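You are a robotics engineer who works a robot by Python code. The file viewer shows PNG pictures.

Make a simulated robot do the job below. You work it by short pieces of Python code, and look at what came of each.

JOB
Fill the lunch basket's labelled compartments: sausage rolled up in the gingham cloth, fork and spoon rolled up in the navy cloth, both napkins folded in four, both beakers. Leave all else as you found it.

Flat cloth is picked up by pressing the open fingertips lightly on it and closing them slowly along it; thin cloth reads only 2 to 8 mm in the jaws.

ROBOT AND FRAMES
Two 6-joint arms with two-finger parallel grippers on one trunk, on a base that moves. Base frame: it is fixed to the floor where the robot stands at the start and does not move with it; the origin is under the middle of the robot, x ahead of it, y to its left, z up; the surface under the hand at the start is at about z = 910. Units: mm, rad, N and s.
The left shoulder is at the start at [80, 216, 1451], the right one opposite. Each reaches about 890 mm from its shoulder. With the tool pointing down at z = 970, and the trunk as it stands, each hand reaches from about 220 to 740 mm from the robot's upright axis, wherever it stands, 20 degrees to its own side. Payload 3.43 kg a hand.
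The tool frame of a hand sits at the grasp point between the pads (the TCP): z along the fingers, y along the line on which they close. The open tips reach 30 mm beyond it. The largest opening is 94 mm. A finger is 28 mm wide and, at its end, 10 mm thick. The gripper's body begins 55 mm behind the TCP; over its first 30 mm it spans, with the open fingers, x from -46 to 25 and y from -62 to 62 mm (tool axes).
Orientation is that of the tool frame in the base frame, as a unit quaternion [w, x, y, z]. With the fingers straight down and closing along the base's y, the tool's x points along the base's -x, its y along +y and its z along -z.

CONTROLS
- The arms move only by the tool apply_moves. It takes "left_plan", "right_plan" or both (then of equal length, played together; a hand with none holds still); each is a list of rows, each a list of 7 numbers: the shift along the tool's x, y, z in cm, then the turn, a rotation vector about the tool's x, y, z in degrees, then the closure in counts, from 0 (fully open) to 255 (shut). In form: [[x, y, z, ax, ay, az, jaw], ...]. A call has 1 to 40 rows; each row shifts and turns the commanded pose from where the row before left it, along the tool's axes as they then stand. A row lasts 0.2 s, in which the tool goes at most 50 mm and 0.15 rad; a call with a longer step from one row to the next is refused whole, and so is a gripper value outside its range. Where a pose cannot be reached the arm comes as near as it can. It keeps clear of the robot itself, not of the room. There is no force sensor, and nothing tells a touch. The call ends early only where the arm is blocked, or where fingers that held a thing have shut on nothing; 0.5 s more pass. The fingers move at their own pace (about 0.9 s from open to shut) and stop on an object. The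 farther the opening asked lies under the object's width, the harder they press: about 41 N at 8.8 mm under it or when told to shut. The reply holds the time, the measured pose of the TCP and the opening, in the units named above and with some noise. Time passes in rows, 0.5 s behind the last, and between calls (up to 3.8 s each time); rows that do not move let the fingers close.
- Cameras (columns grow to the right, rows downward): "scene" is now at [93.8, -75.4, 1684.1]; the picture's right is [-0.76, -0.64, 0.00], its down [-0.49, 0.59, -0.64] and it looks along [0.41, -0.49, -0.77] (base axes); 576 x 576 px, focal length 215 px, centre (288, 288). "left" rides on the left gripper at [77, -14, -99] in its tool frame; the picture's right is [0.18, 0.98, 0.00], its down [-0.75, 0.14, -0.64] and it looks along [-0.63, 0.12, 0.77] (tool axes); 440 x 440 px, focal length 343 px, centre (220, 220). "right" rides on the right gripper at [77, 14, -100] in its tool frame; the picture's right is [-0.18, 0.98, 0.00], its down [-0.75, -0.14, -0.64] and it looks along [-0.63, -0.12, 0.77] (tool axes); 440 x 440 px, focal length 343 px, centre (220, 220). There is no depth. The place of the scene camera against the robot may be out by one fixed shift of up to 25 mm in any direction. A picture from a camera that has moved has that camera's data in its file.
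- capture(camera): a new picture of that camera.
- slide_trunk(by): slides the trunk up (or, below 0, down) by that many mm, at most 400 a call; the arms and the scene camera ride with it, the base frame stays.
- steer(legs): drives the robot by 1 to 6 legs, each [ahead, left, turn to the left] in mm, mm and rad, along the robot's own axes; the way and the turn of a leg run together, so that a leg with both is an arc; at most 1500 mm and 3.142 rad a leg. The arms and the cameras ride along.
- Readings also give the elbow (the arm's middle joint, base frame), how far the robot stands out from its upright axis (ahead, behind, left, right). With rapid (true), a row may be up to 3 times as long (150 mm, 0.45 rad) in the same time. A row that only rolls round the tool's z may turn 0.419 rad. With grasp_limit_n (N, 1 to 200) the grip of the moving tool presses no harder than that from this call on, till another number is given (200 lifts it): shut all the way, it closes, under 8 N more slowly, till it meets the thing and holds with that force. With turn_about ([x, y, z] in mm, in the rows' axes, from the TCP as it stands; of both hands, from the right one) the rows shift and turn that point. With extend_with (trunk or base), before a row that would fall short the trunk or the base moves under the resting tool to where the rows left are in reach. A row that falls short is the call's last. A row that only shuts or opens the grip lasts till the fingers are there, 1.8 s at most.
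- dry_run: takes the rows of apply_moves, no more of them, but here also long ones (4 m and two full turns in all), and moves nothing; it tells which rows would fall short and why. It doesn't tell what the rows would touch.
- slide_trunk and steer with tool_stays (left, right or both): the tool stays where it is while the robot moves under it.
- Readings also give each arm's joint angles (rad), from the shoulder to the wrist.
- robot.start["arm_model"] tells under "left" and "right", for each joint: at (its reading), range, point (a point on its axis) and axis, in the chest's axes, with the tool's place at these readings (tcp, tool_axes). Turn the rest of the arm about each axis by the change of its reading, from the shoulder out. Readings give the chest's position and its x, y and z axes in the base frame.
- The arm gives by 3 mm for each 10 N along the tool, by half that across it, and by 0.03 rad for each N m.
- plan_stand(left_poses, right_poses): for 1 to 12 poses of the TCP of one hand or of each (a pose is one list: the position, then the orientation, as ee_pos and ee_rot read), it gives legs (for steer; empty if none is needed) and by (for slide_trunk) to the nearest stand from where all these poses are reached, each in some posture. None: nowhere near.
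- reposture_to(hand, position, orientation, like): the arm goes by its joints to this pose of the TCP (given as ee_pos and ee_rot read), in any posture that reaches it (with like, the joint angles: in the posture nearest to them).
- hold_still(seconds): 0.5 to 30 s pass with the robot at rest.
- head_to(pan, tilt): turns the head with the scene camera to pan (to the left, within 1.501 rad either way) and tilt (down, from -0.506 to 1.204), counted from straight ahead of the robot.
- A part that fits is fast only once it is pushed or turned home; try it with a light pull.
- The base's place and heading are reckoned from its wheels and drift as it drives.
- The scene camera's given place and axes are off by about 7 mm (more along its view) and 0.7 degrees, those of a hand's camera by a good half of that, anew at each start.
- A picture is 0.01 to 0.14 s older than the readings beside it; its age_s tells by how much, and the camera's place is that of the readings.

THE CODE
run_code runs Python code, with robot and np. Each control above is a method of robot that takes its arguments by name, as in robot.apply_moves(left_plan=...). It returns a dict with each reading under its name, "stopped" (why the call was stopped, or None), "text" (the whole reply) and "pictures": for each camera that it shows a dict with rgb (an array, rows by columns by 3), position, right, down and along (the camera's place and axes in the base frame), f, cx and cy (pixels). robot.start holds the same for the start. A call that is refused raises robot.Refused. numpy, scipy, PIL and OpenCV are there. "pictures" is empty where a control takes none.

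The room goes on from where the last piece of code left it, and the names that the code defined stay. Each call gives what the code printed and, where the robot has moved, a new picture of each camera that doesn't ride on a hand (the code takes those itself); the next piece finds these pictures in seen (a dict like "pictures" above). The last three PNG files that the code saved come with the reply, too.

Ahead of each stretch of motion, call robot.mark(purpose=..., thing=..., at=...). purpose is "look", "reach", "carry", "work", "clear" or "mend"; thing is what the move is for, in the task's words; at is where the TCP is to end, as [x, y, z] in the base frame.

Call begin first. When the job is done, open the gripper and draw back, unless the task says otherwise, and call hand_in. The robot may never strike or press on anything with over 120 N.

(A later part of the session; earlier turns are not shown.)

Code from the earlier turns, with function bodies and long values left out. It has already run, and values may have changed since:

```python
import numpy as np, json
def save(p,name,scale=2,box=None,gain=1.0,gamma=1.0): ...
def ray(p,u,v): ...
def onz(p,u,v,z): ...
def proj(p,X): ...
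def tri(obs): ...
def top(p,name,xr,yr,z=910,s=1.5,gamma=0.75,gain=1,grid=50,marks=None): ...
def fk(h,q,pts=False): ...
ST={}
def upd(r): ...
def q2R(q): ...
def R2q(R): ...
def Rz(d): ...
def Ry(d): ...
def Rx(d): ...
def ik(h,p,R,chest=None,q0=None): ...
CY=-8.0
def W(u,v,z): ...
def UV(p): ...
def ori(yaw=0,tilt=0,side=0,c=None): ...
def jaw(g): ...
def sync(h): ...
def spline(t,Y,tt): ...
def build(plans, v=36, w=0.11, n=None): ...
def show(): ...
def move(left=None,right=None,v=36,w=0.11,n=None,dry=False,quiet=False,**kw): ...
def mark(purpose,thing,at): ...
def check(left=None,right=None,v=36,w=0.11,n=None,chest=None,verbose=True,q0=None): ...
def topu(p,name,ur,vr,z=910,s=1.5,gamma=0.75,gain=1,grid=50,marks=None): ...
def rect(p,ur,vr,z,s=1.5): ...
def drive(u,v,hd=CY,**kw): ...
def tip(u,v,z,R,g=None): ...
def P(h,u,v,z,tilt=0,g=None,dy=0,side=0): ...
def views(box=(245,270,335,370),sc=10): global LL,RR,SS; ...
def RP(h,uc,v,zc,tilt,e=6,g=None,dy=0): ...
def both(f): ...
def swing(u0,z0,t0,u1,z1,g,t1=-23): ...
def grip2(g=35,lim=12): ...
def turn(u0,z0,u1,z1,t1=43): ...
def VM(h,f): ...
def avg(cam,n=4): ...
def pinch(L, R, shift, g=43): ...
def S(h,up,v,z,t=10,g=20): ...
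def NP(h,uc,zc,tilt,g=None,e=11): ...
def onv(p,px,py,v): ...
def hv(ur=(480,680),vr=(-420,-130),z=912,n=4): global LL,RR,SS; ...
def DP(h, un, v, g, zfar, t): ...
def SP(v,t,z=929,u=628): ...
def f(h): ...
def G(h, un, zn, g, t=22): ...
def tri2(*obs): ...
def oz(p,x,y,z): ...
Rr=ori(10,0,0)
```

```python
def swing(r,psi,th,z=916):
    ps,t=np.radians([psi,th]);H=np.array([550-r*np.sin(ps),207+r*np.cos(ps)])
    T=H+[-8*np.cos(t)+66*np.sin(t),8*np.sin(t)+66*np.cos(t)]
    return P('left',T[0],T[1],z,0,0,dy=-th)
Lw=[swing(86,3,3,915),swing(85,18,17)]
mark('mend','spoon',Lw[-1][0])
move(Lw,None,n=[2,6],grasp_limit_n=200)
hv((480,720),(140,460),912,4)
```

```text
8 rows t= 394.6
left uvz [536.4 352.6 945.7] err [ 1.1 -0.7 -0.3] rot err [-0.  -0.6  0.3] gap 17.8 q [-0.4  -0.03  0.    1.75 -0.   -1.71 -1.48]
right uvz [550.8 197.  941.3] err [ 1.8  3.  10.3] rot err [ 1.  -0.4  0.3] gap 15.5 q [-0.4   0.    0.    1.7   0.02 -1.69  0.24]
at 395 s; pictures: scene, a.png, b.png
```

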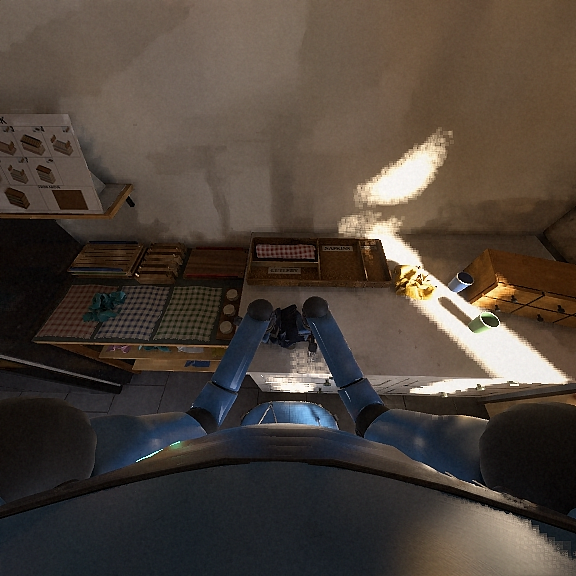

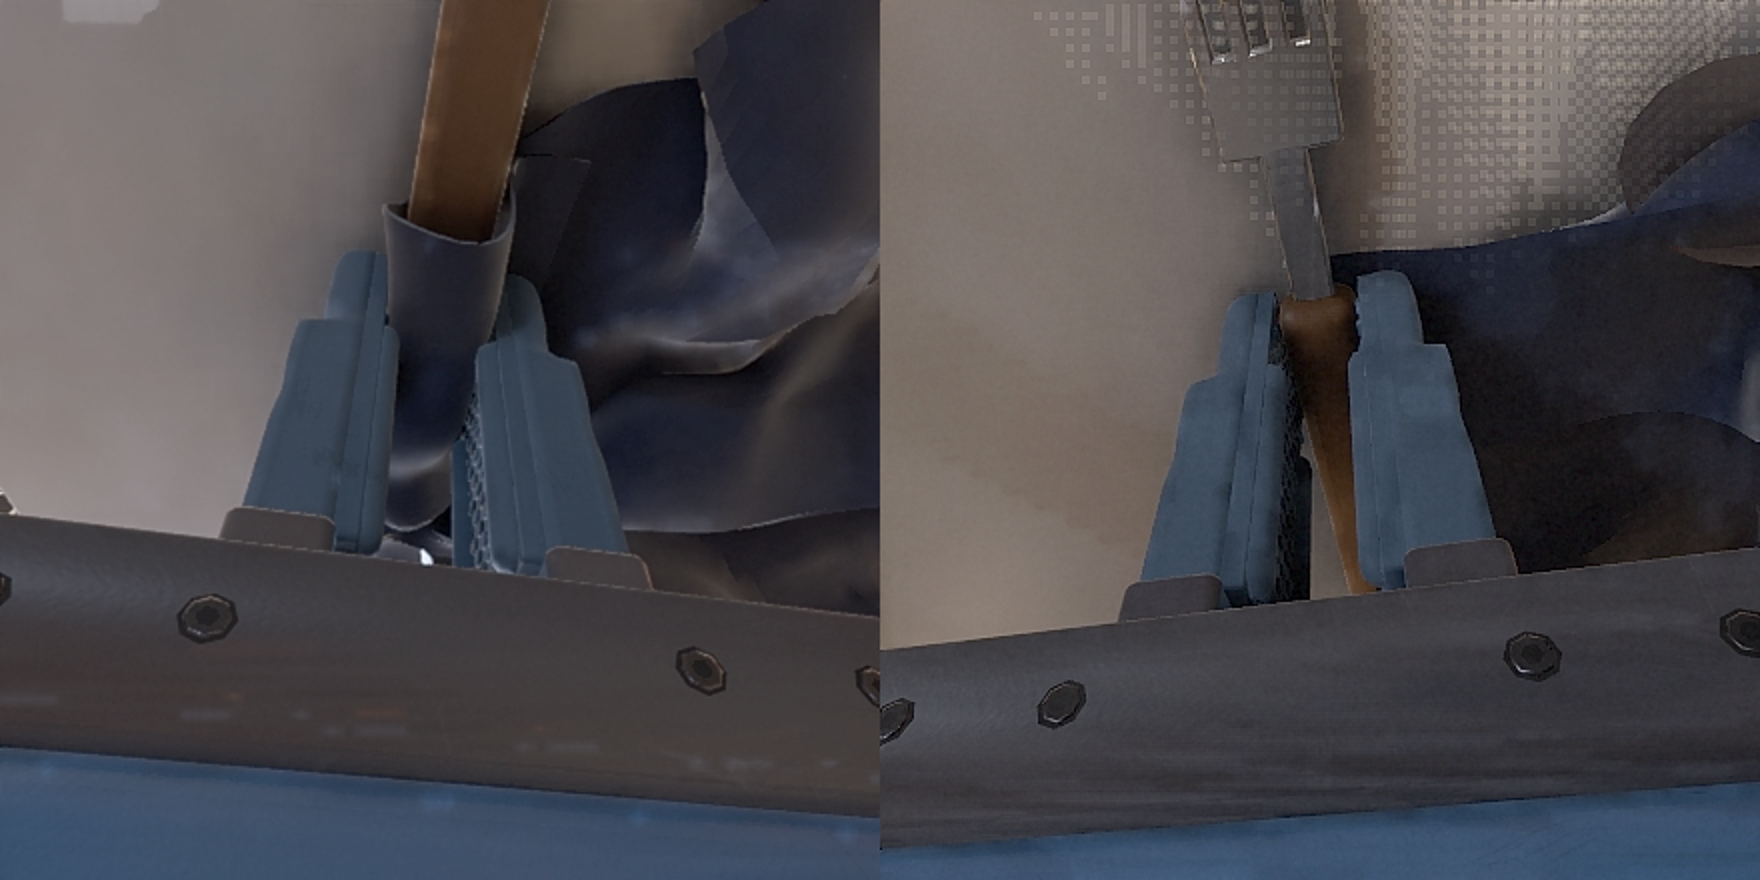

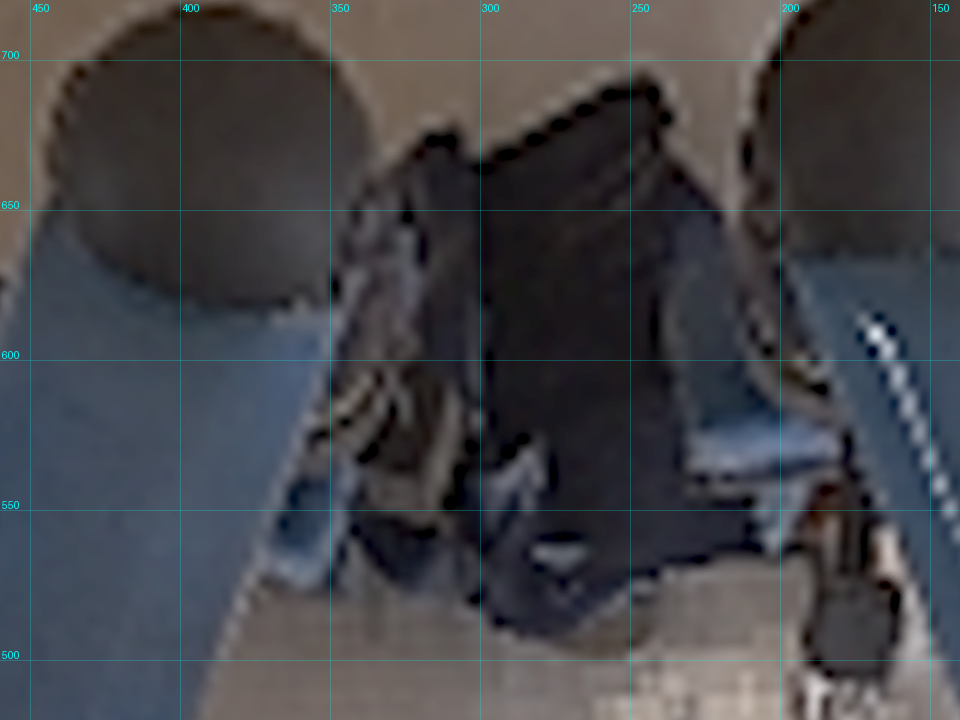

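```python
RR=avg('right',12);SS=avg('scene',16)
save(RR,'a.png',6,(280,0,440,180),gamma=.55,gain=1.2)
topu(SS,'b.png',(470,610),(200,380),z=920,s=6,gamma=.55,gain=1.1,grid=20)
```

```text
at 395 s; pictures: a.png, b.png
```

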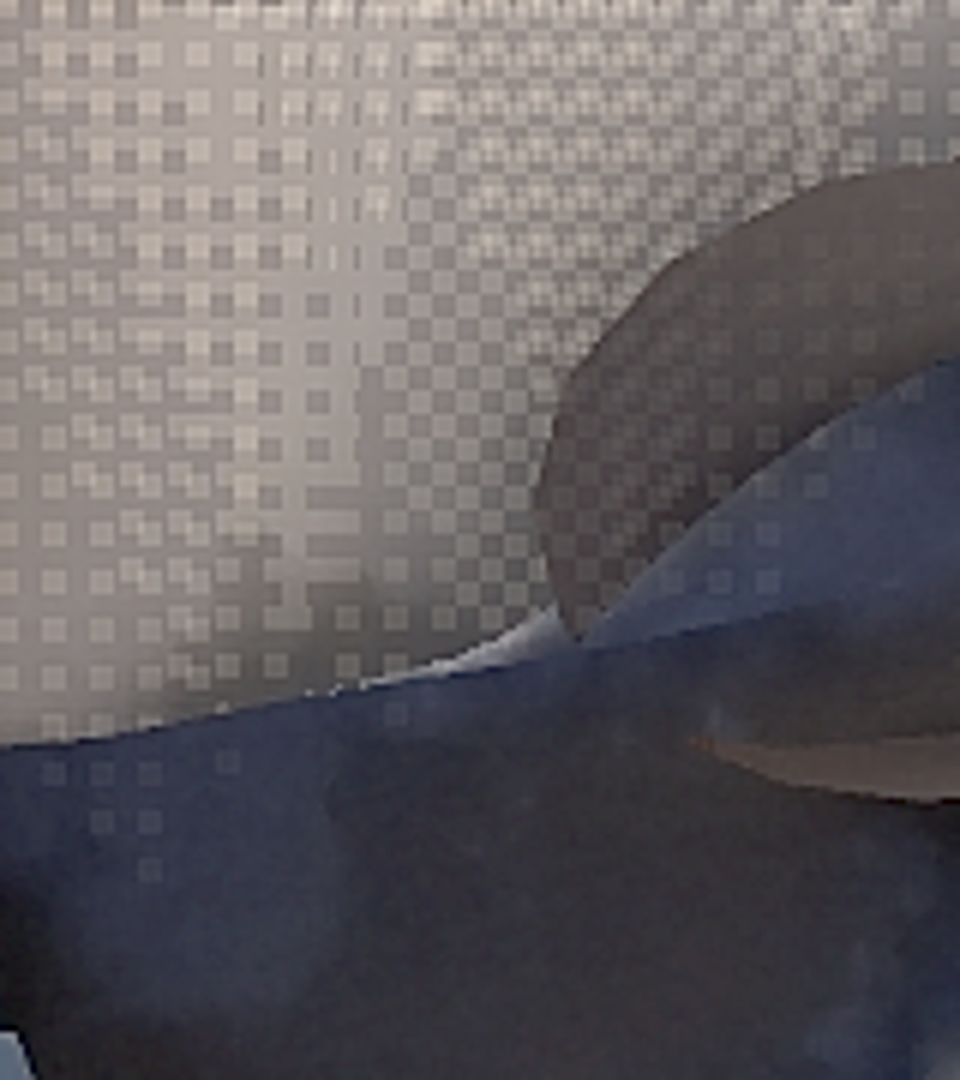

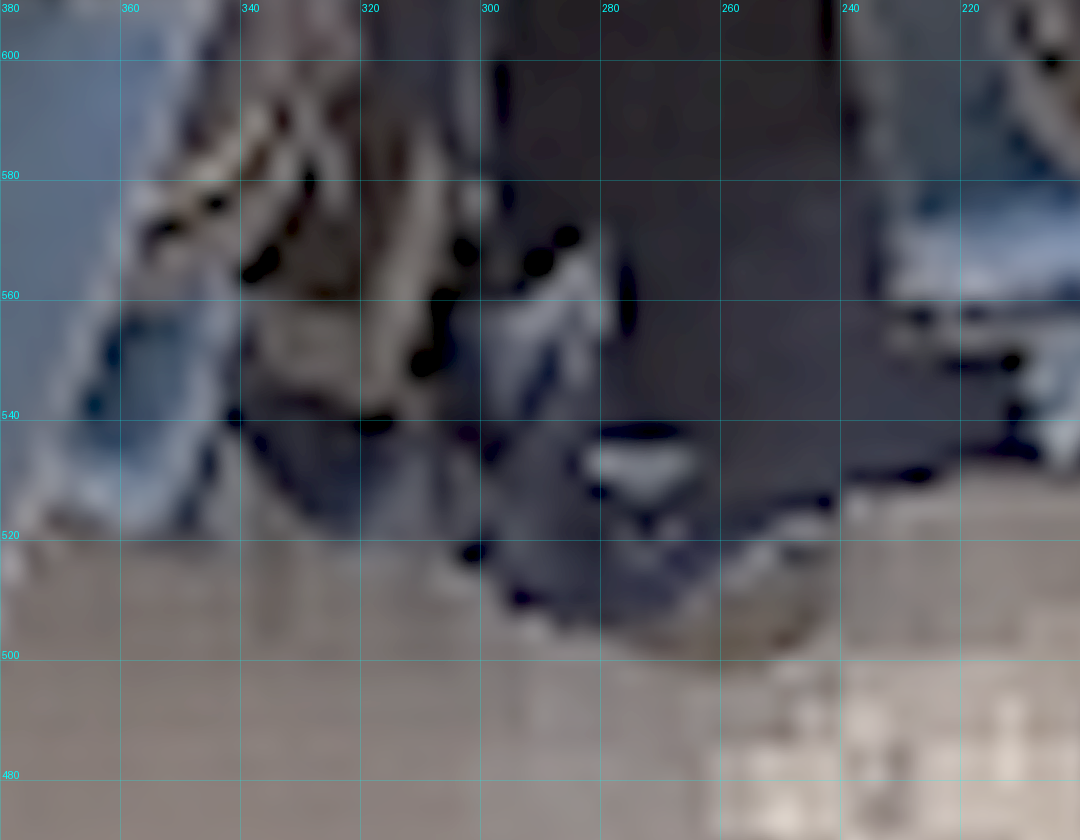

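```python
for r_ in (91,97):
    w_=swing(r_,18,17)
    move([w_],None,n=[2],quiet=True)
    e=UV(ST['left_ee_pos'])-UV(w_[0]); print(r_,e.round(1),ST['left_finger_gap'])
    if np.hypot(e[0],e[1])>4.2: break
show()
hv((480,720),(140,460),912,4)
```

```text
91 [ 0.1 -0.9 -0.8] 17.8
97 [ 1.1 -3.2 -0.4] 17.8
left uvz [532.8 361.5 945.6] err [ 1.1 -3.2 -0.4] rot err [-0.3 -0.4  0.3] gap 17.8 q [-0.37 -0.05  0.    1.78  0.   -1.71 -1.51]
right uvz [550.7 197.  941.3] err [ 1.7  3.  10.3] rot err [ 1.3 -0.4  0.3] gap 15.5 q [-0.4   0.    0.    1.7   0.02 -1.69  0.24]
at 396 s; pictures: scene, a.png, b.png
```

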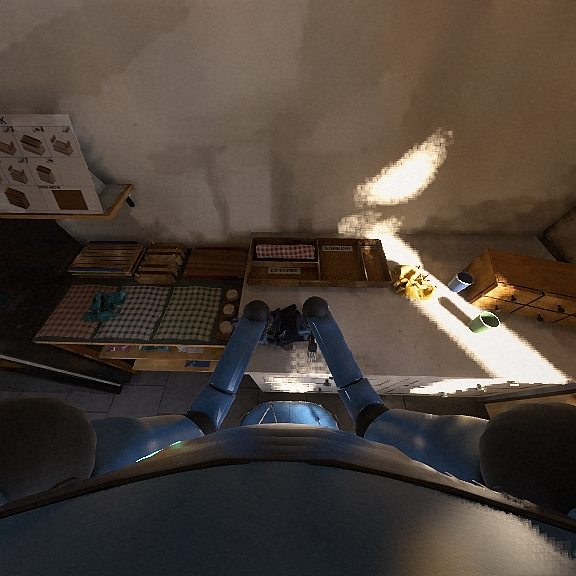

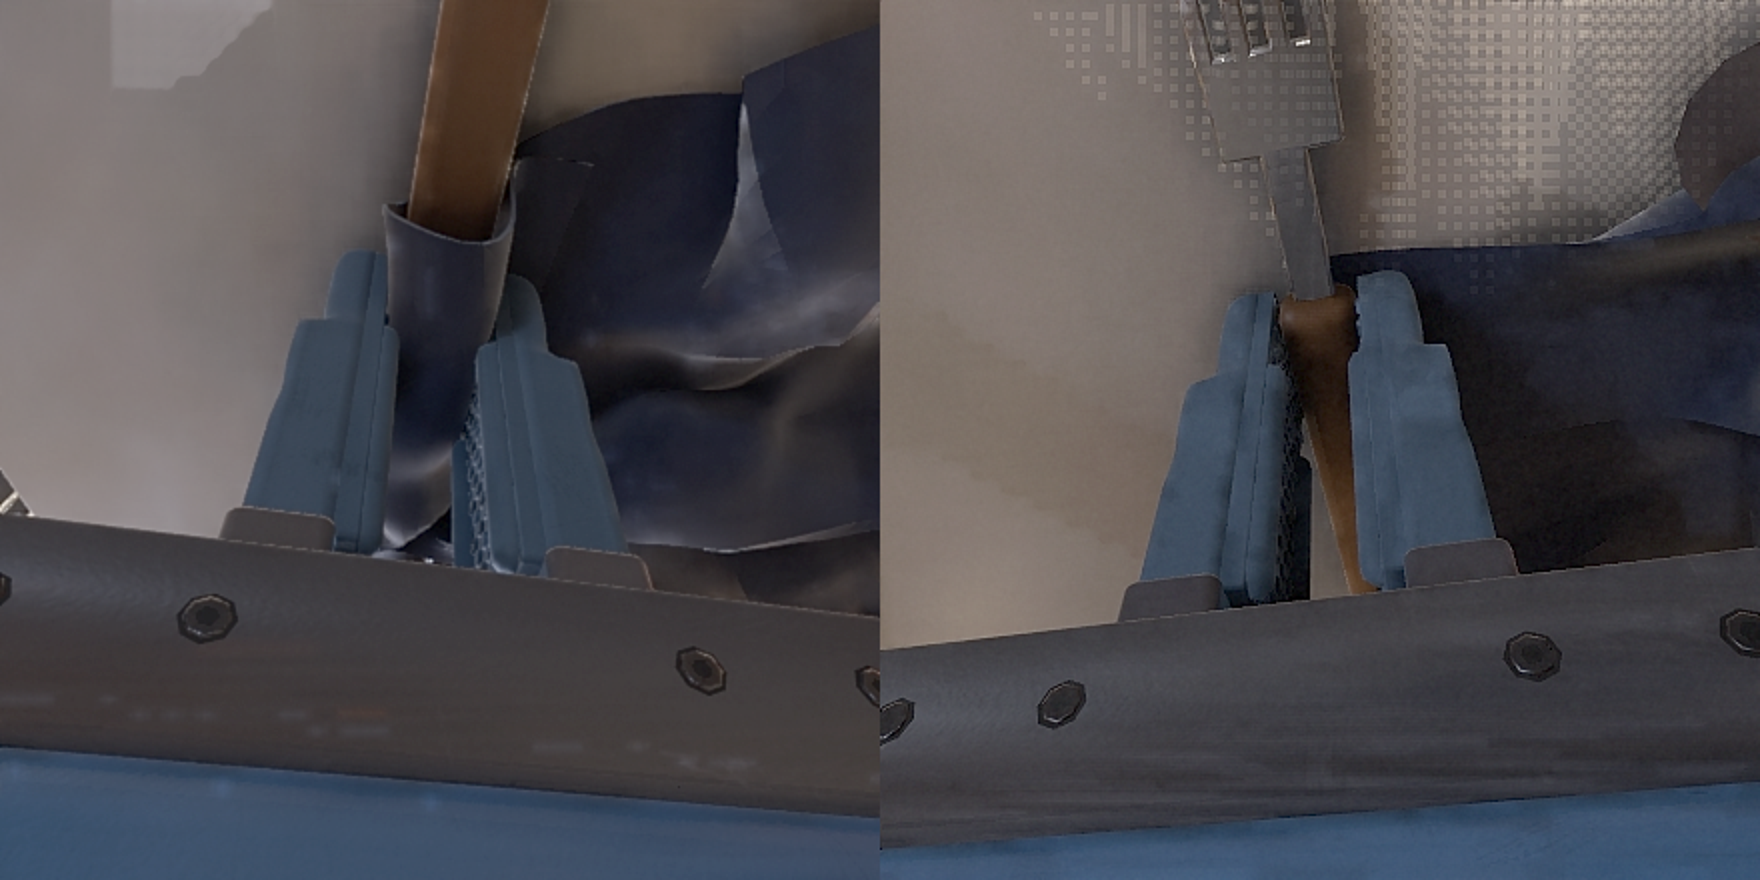

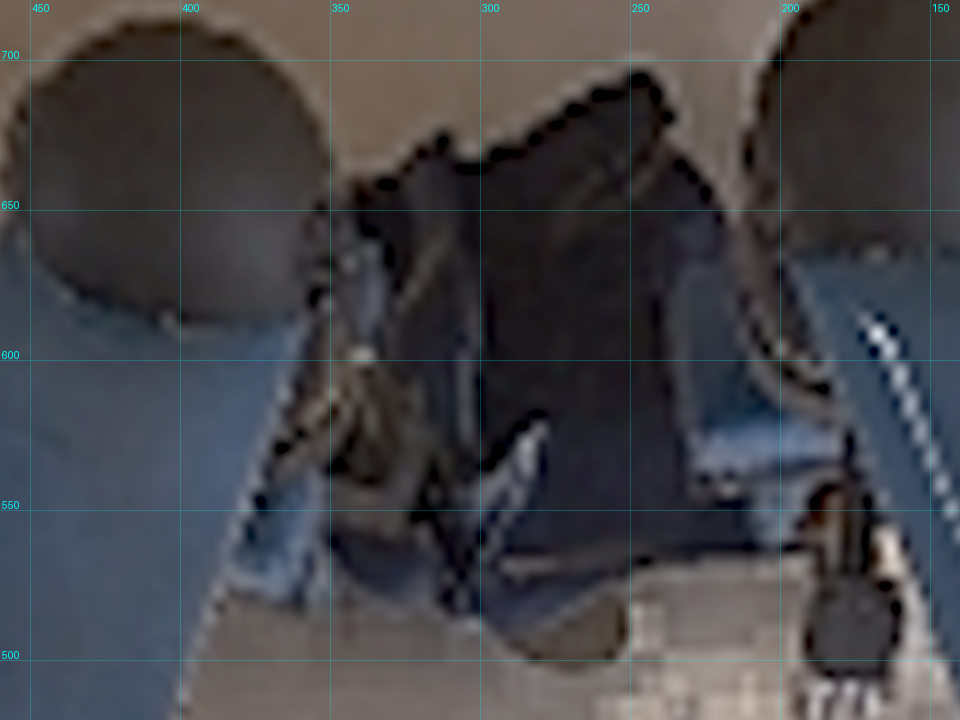

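```python
def tw(r,psi,th,tau,zc,e=5):
    ps,t,ta=np.radians([psi,th,tau]);H=np.array([550-r*np.sin(ps),207+r*np.cos(ps)])
    o=8*np.cos(ta)
    T=H+[-o*np.cos(t)+66*np.sin(t),o*np.sin(t)+66*np.cos(t)]
    R=ori(-90,tau,0,c=CY-th)
    return (W(T[0],T[1],zc)+(e-30)*R[:,2],R,0)
print(UV(tw(97,18,17,0,921)[0]),UV(swing(97,18,17)[0]))
Lw=[tw(89,12,10,8,925),tw(89,6,5,30,929),tw(88,6,4,56,934)]
print(check(Lw,None))
r=move(Lw+[tw(115,6,4,56,934)],None,dry=True)
```

```text
[531.67144601 364.70756961 946.        ] [531.67144601 364.70756961 946.        ]
left 11 rows; bad [] [] qmin [-0.68 -0.47  0.    1.78 -0.85 -1.72 -1.52] qmax [-0.37 -0.05  0.    1.95  0.   -0.67 -0.48] maxstep 0.17 elbow zmin 1139
True
12 rows; every row is in reach
at 396 s; pictures: scene
```

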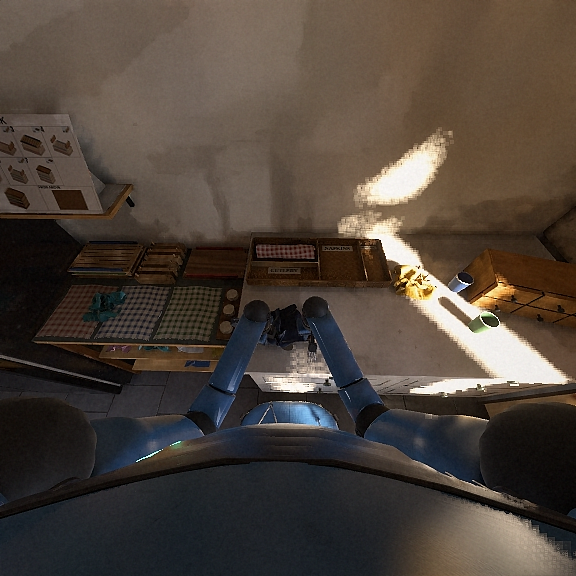

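```python
mark('mend','spoon',Lw[-1][0])
move(Lw,None)
hv((480,720),(140,460),918,4)
```

```text
11 rows t= 398.7
left uvz [520.5 362.8 947.7] err [ 0.2  0.7 -0.3] rot err [ 0.5 -0.1 -0.2] gap 17.8 q [-0.68 -0.47  0.    1.83 -0.85 -0.67 -0.49]
right uvz [550.7 197.  941.3] err [ 1.7  3.  10.3] rot err [ 0.9 -0.6  0.2] gap 15.5 q [-0.4   0.    0.    1.7   0.01 -1.69  0.24]
at 399 s; pictures: scene, a.png, b.png
```

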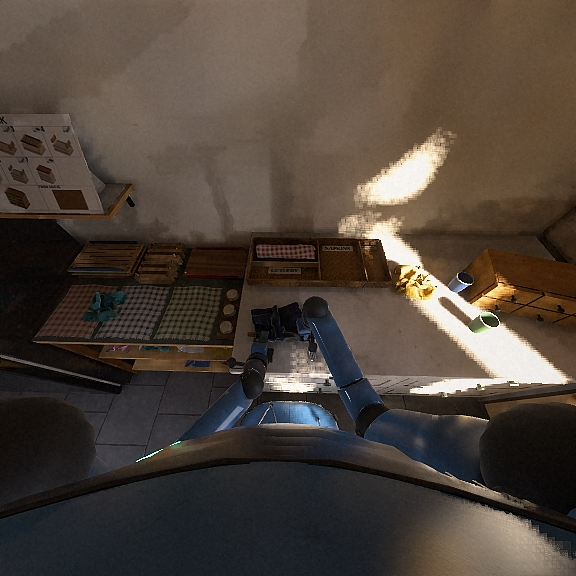

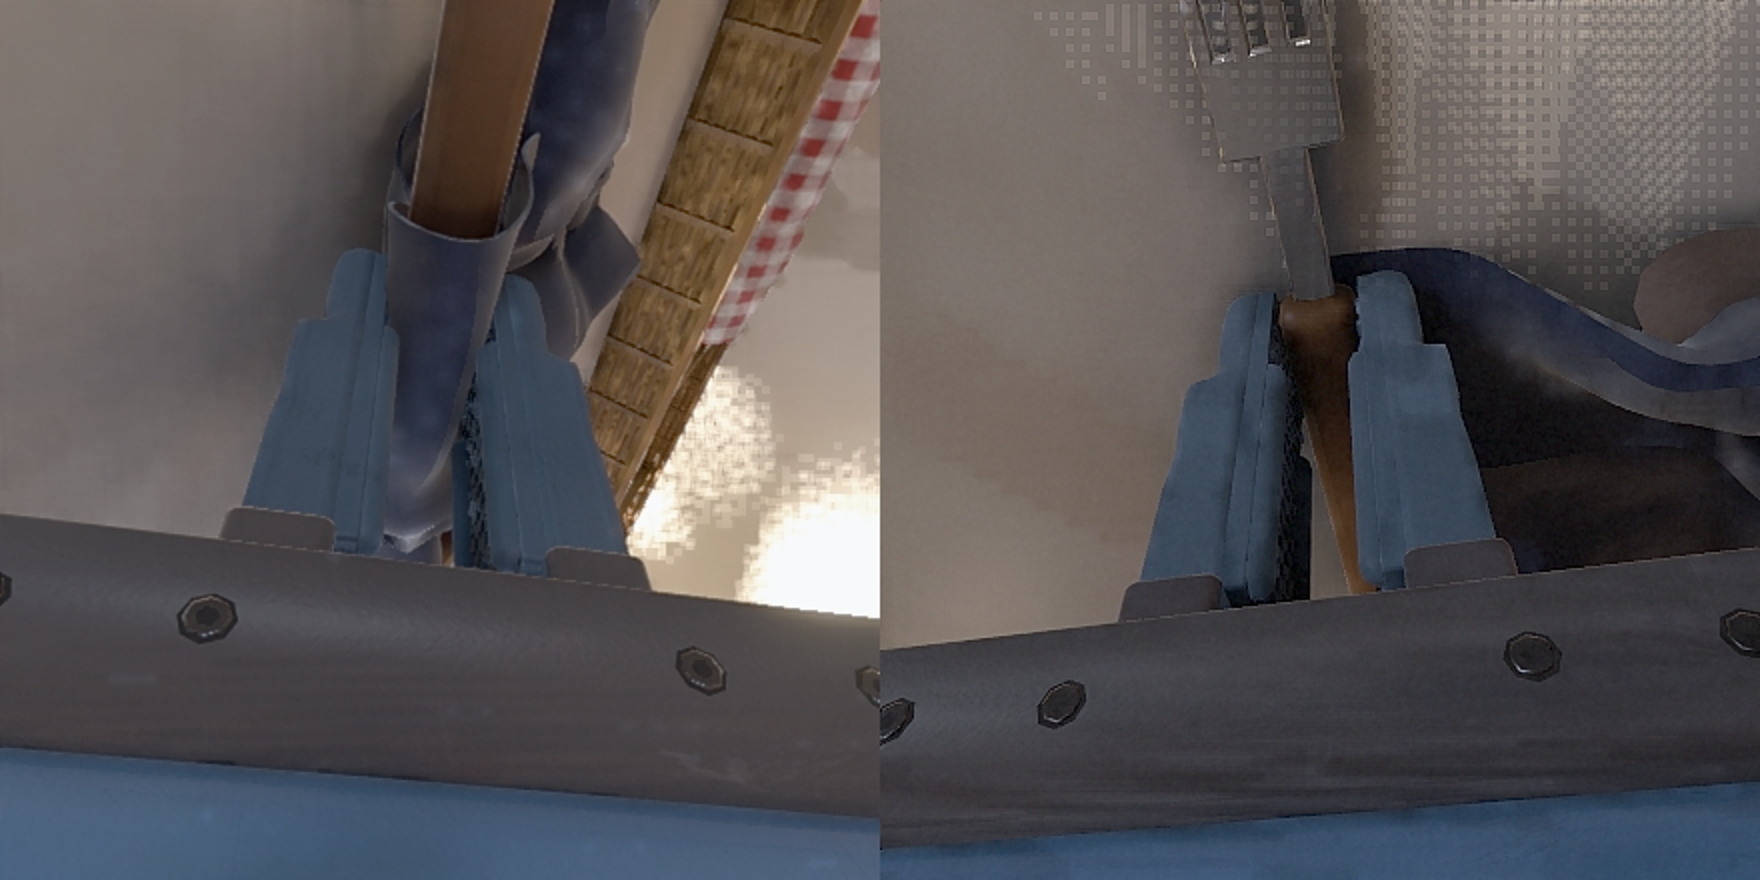

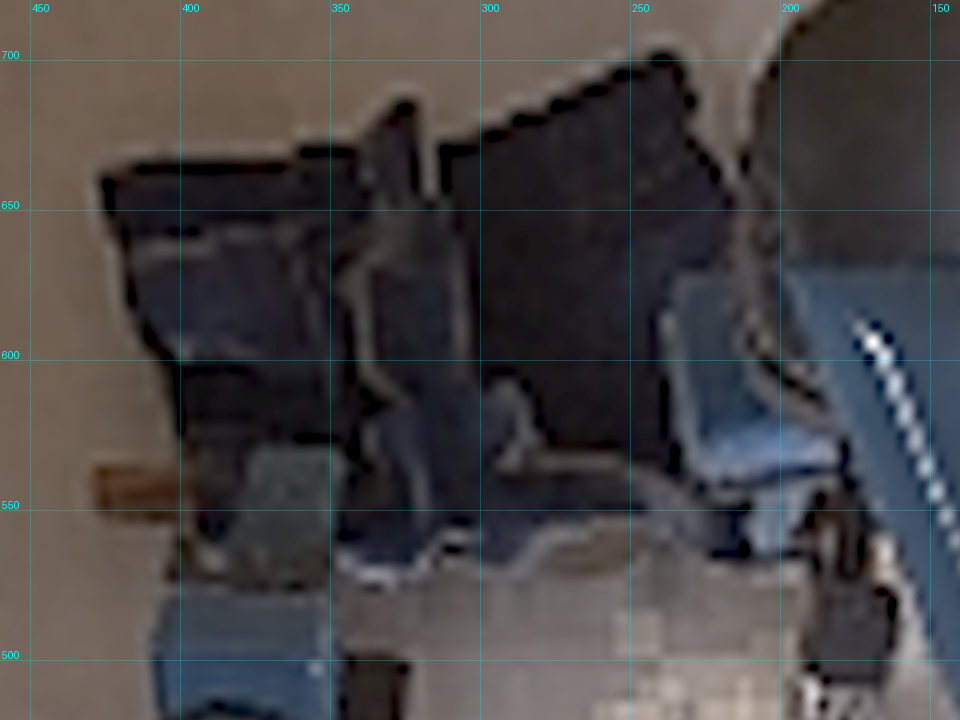

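```python
for r_ in (96,102,108,114):
    w_=tw(r_,6,4,56,934)
    move([w_],None,n=[1],quiet=True)
    e=UV(ST['left_ee_pos'])-UV(w_[0]); print(r_,e.round(1),ST['left_finger_gap'],UV(ST['right_ee_pos']).round(1))
    if np.hypot(e[0],e[1])>3.8: break
show()
hv((480,720),(140,460),918,4)
```

```text
96 [-0.2 -0.  -0.7] 17.8 [550.7 197.  941.3]
102 [-0.6 -0.8 -0.5] 17.8 [550.8 197.  941.3]
108 [ 0.1 -2.6 -0.6] 17.8 [551.1 197.  941.4]
114 [-0.6  1.2 -0.2] 17.8 [551.2 197.3 941.3]
left uvz [517.  389.1 947.8] err [-0.6  1.2 -0.2] rot err [ 0.1 -0.2  0. ] gap 17.8 q [-0.56 -0.52  0.    1.86 -0.78 -0.56 -0.59]
right uvz [551.2 197.3 941.3] err [ 2.2  3.3 10.3] rot err [ 0.8 -0.7  0.2] gap 15.5 q [-0.4   0.    0.    1.7   0.01 -1.69  0.24]
at 401 s; pictures: scene, a.png, b.png
```

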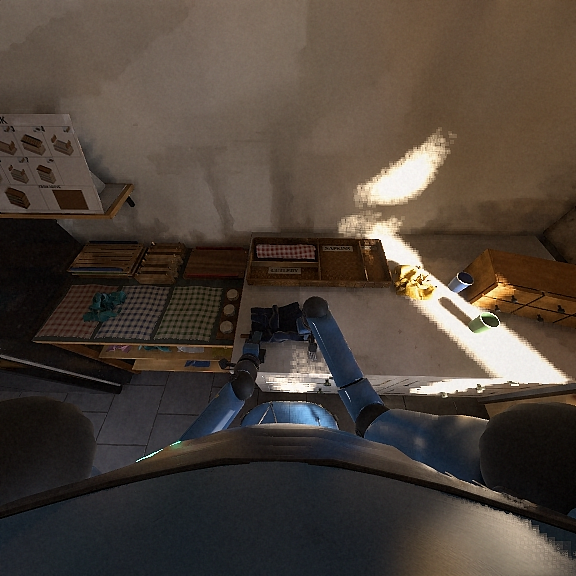

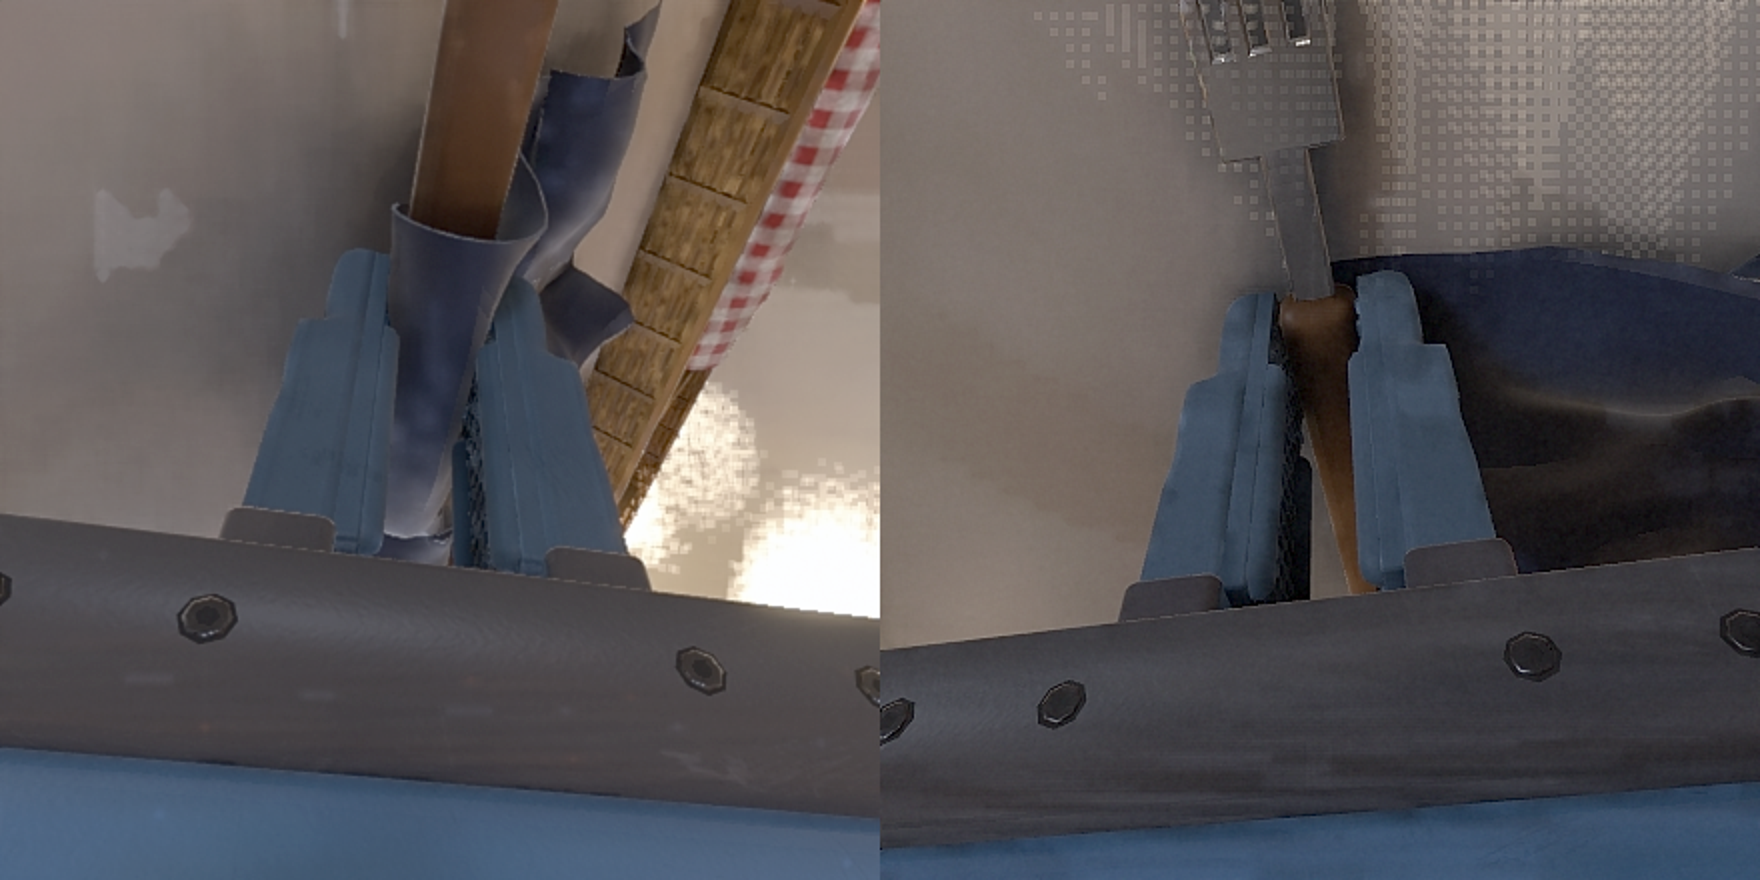

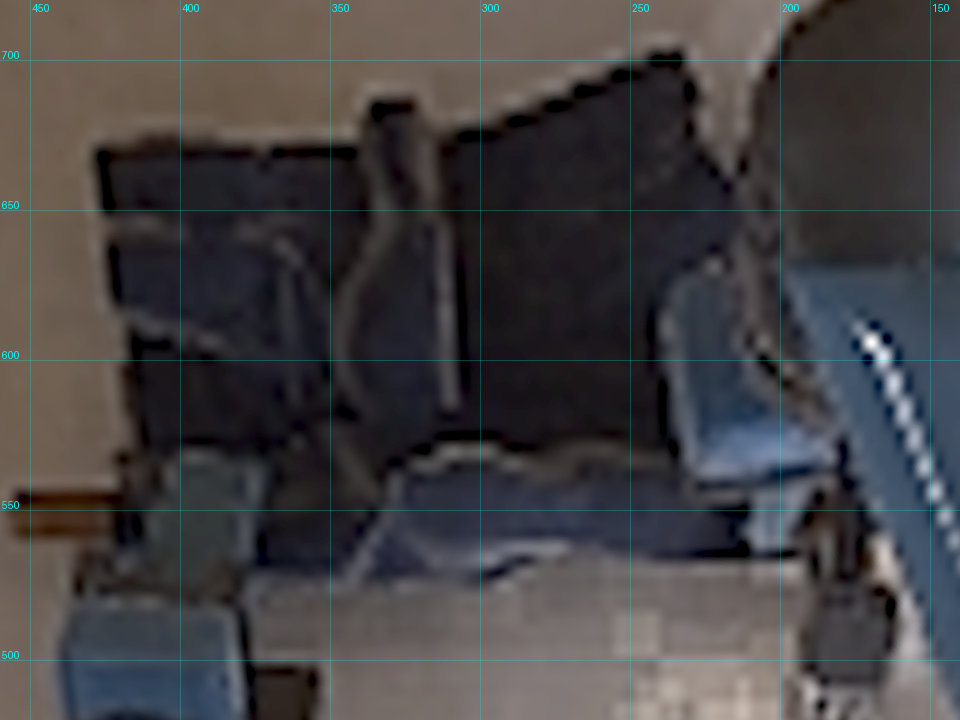

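```python
def sp(u,v,zc,tau,th=0,g=0,e=5):
    R=ori(-90,tau,0,c=CY-th); return (W(u,v,zc)+(e-30)*R[:,2],R,g)
Lw=[sp(541,389,928,30,2),sp(543,390,922,4,0),sp(543,390,918.8,0,0)]
mark('mend','spoon',Lw[-1][0])
move(Lw,None,v=[36,20,4])
move(None,[tip(549,194,911,Rr,0)],n=[1],quiet=True)
mark('carry','fork',W(570,215,985))
move(None,[tip(552,190,935,Rr,0),P('right',575,215,960,0,0,dy=-10)],w=0.14,grasp_limit_n=30)
hv((480,720),(140,480),914,4)
```

```text
11 rows t= 403.4
left uvz [542.7 390.7 943.3] err [-0.3  0.7 -0.5] rot err [ 0.2 -0.1 -0.2] gap 17.8 q [-0.29 -0.05  0.    1.76 -0.   -1.72 -1.31]
right uvz [551.3 197.2 941.3] err [ 2.3  3.2 10.3] rot err [ 0.9 -0.6  0.2] gap 15.5 q [-0.4   0.    0.    1.7   0.01 -1.69  0.24]
13 rows t= 407.7
left uvz [543.8 390.4 943.1] err [ 0.8  0.4 -0.7] rot err [ 0.3 -0.2 -0.3] gap 17.8 q [-0.29 -0.05  0.    1.76 -0.   -1.71 -1.31]
right uvz [575.2 215.4 989.9] err [ 0.2  0.4 -0.1] rot err [0.3 0.  0.2] gap 15.2 q [-0.42  0.1   0.    1.74  0.   -1.84 -0.96]
at 408 s; pictures: scene, a.png, b.png
```

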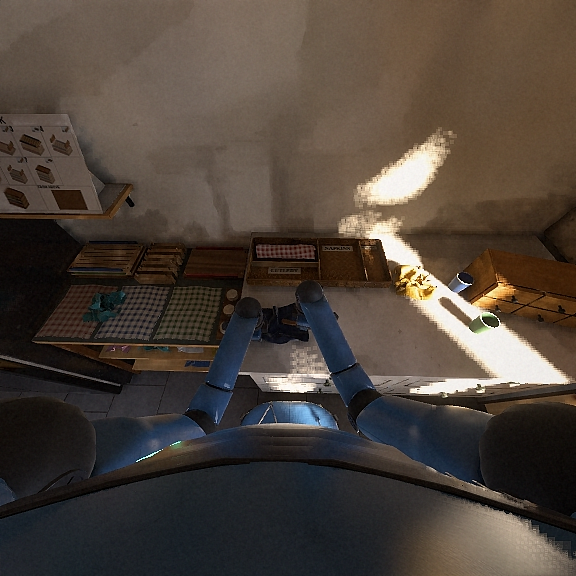

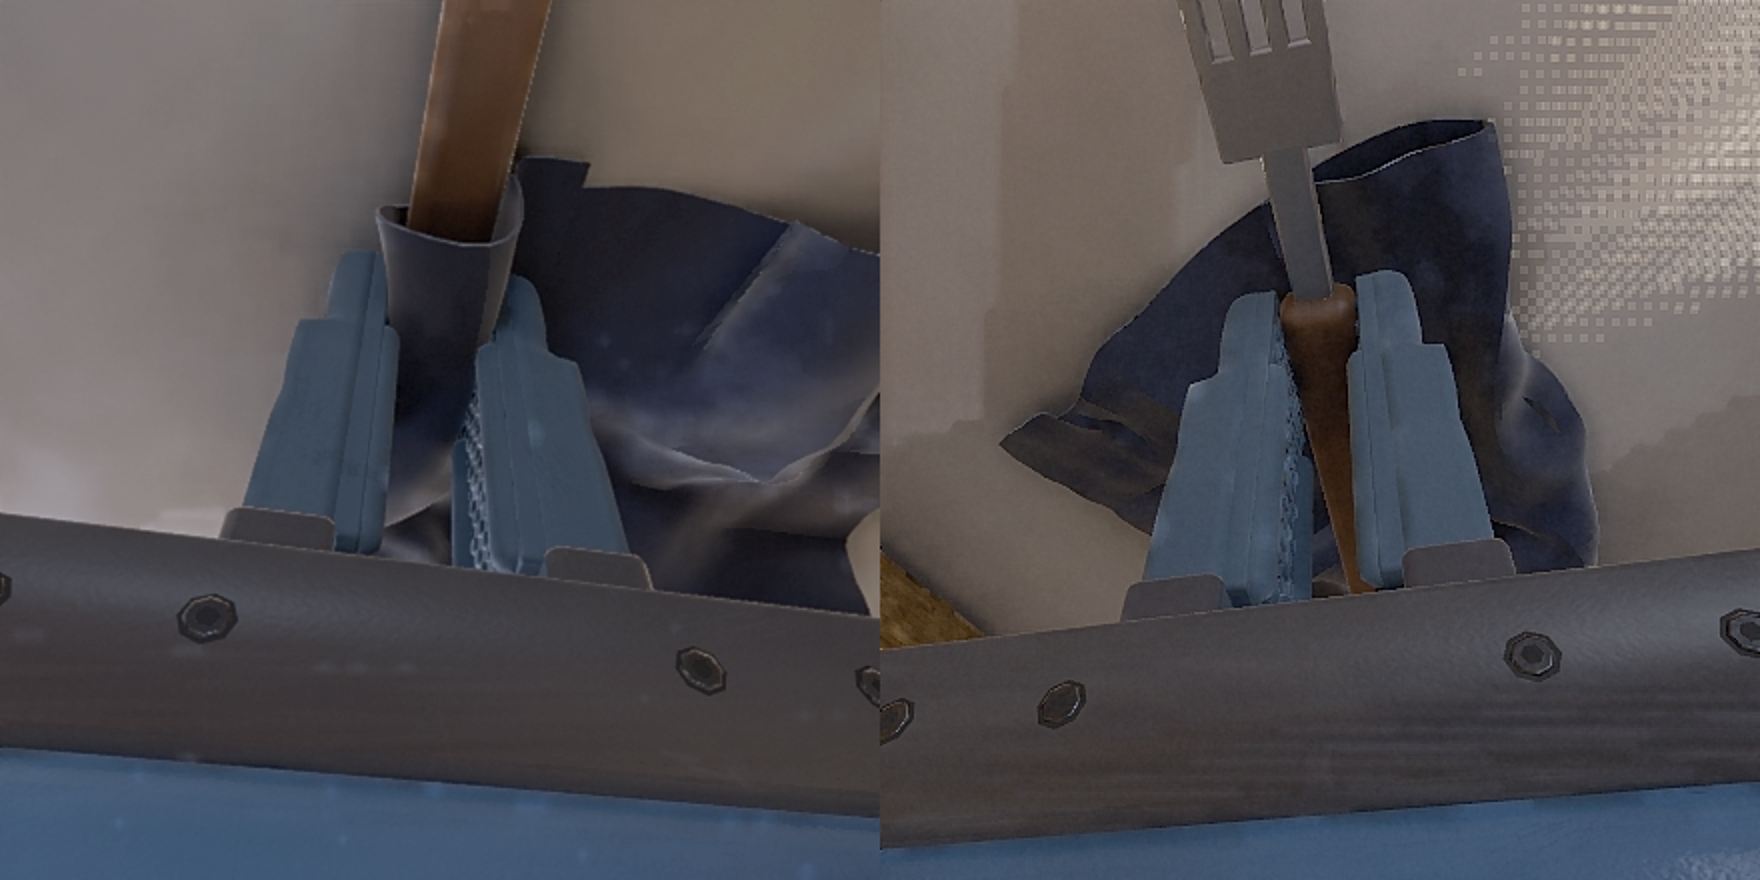

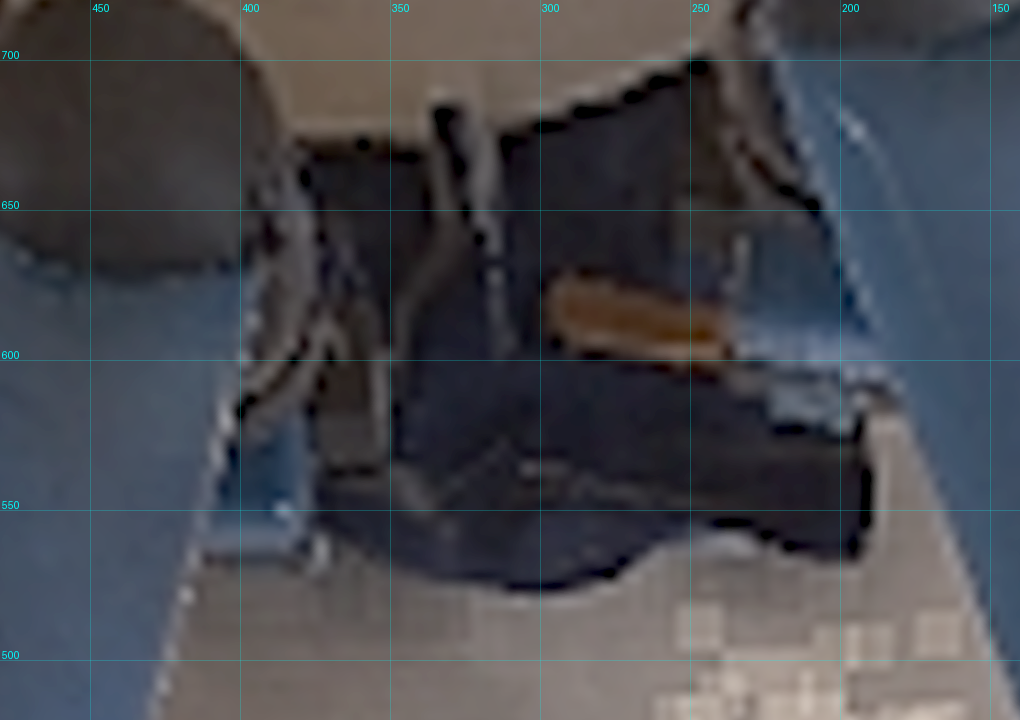

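```python
RR=avg('right',12);LL=avg('left',12);SS=avg('scene',16)
topu(RR,'a.png',(500,720),(170,380),z=916,s=4.5,gamma=.5,gain=1.2,grid=20)
topu(LL,'b.png',(500,720),(280,470),z=914,s=4.5,gamma=.5,gain=1.2,grid=20)
save(RR,'c.png',6,(260,120,400,300),gamma=.5,gain=1.2)
```

```text
at 408 s; pictures: a.png, b.png, c.png
```

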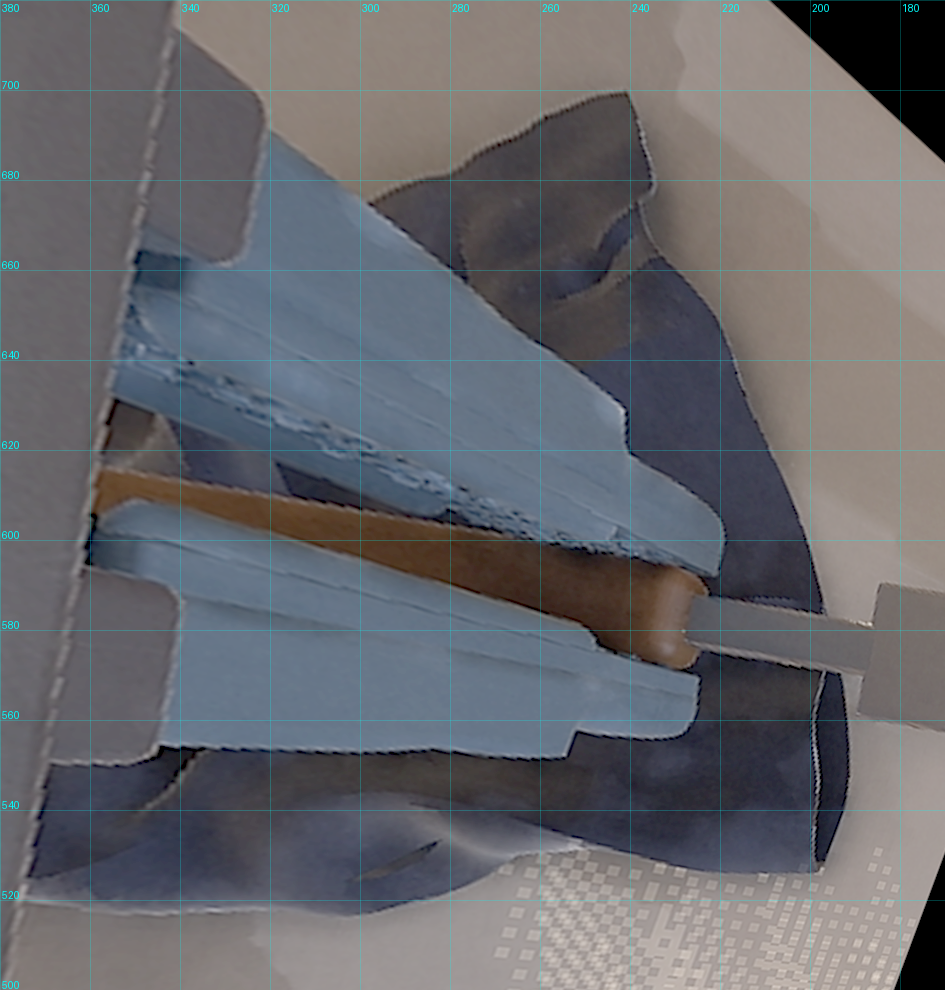

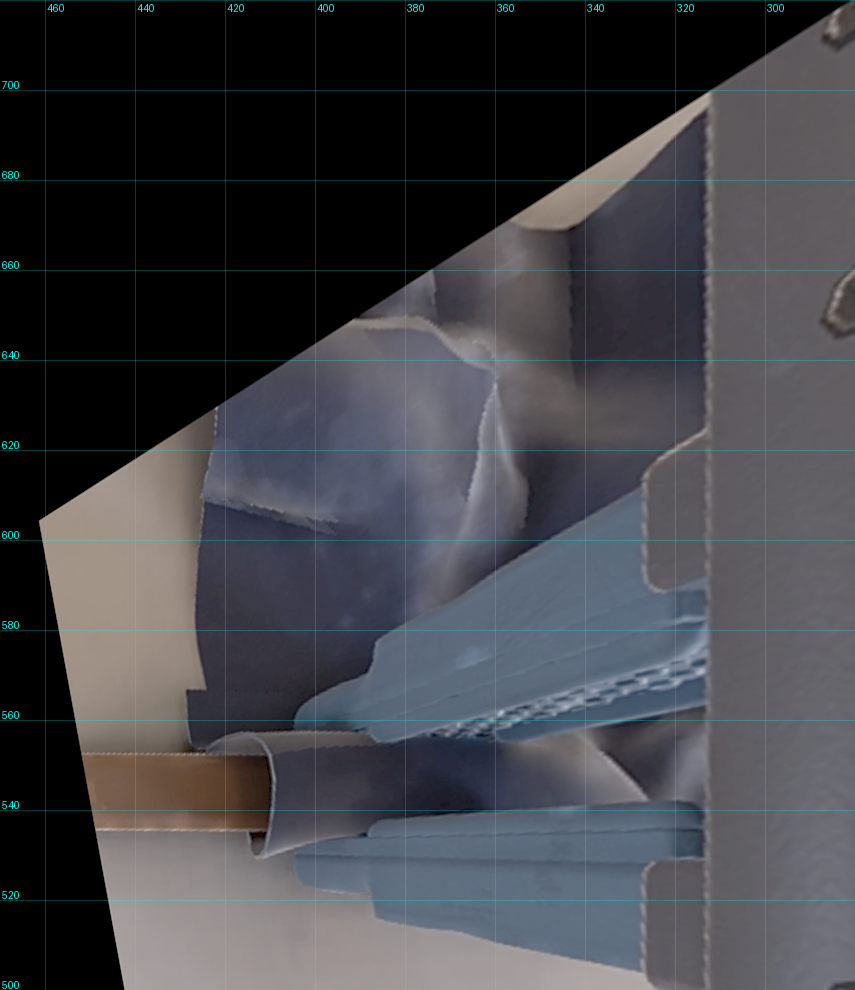

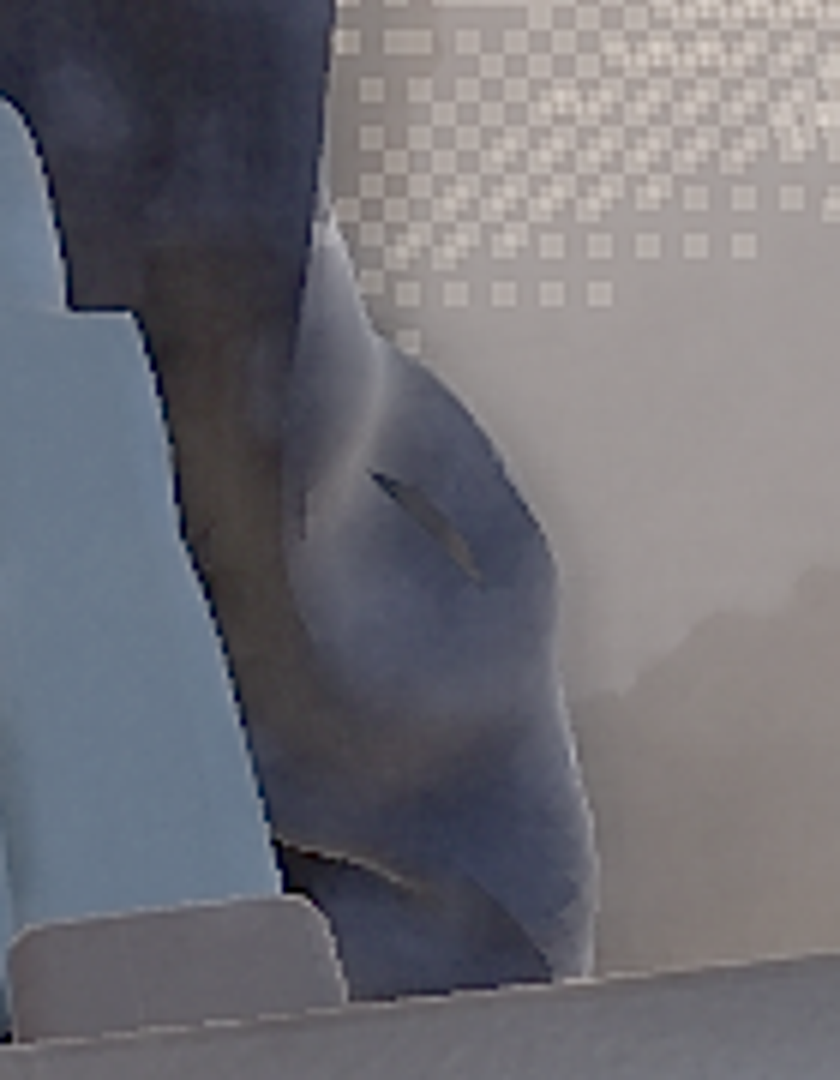

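```python
mark('mend','spoon',W(540,486,943))
Lw=[sp(545,390.5,919.5,0,-4),sp(545,390.5,919.5,0,-4,g=30),P('left',543,425,936,0,30,dy=4),P('left',539,484,930,0,9,dy=4)]
Rw=[P('right',578,222,958,0,0,dy=-7),P('right',582,235,952,0,0,dy=-3),P('right',586,265,942,0,0),P('right',588,297,930,0,0)]
print(check(Lw,Rw,n=[2,3,2,3]))
move(Lw,Rw,n=[2,3,2,3])
hv((480,720),(160,500),914,6)
topu(LL,'c.png',(500,640),(380,500),z=919,s=6,gamma=.55,gain=1.1,grid=20)
```

```text
left 10 rows; bad [] [] qmin [-0.29 -0.09  0.    1.76 -0.   -1.79 -1.51] qmax [-0.01 -0.04  0.    1.86 -0.   -1.72 -1.23] maxstep 0.07 elbow zmin 1139
right 10 rows; bad [] [] qmin [-0.58  0.1   0.    1.47  0.   -1.84 -1.04] qmax [-0.42  0.24  0.    1.74  0.   -1.7  -0.95] maxstep 0.05 elbow zmin 1146
True
10 rows t= 410.8
left uvz [539.2 484.1 960.3] err [0.2 0.1 0.3] rot err [ 0.2 -0.1 -0.1] gap 9.6 q [-0.01 -0.09  0.    1.86 -0.   -1.77 -1.51]
right uvz [587.9 297.  961. ] err [-0.1  0.   1. ] rot err [ 0.3 -0.2  0.1] gap 15.2 q [-0.58  0.23  0.    1.48  0.   -1.7  -0.98]
at 411 s; pictures: scene, a.png, b.png, c.png
```

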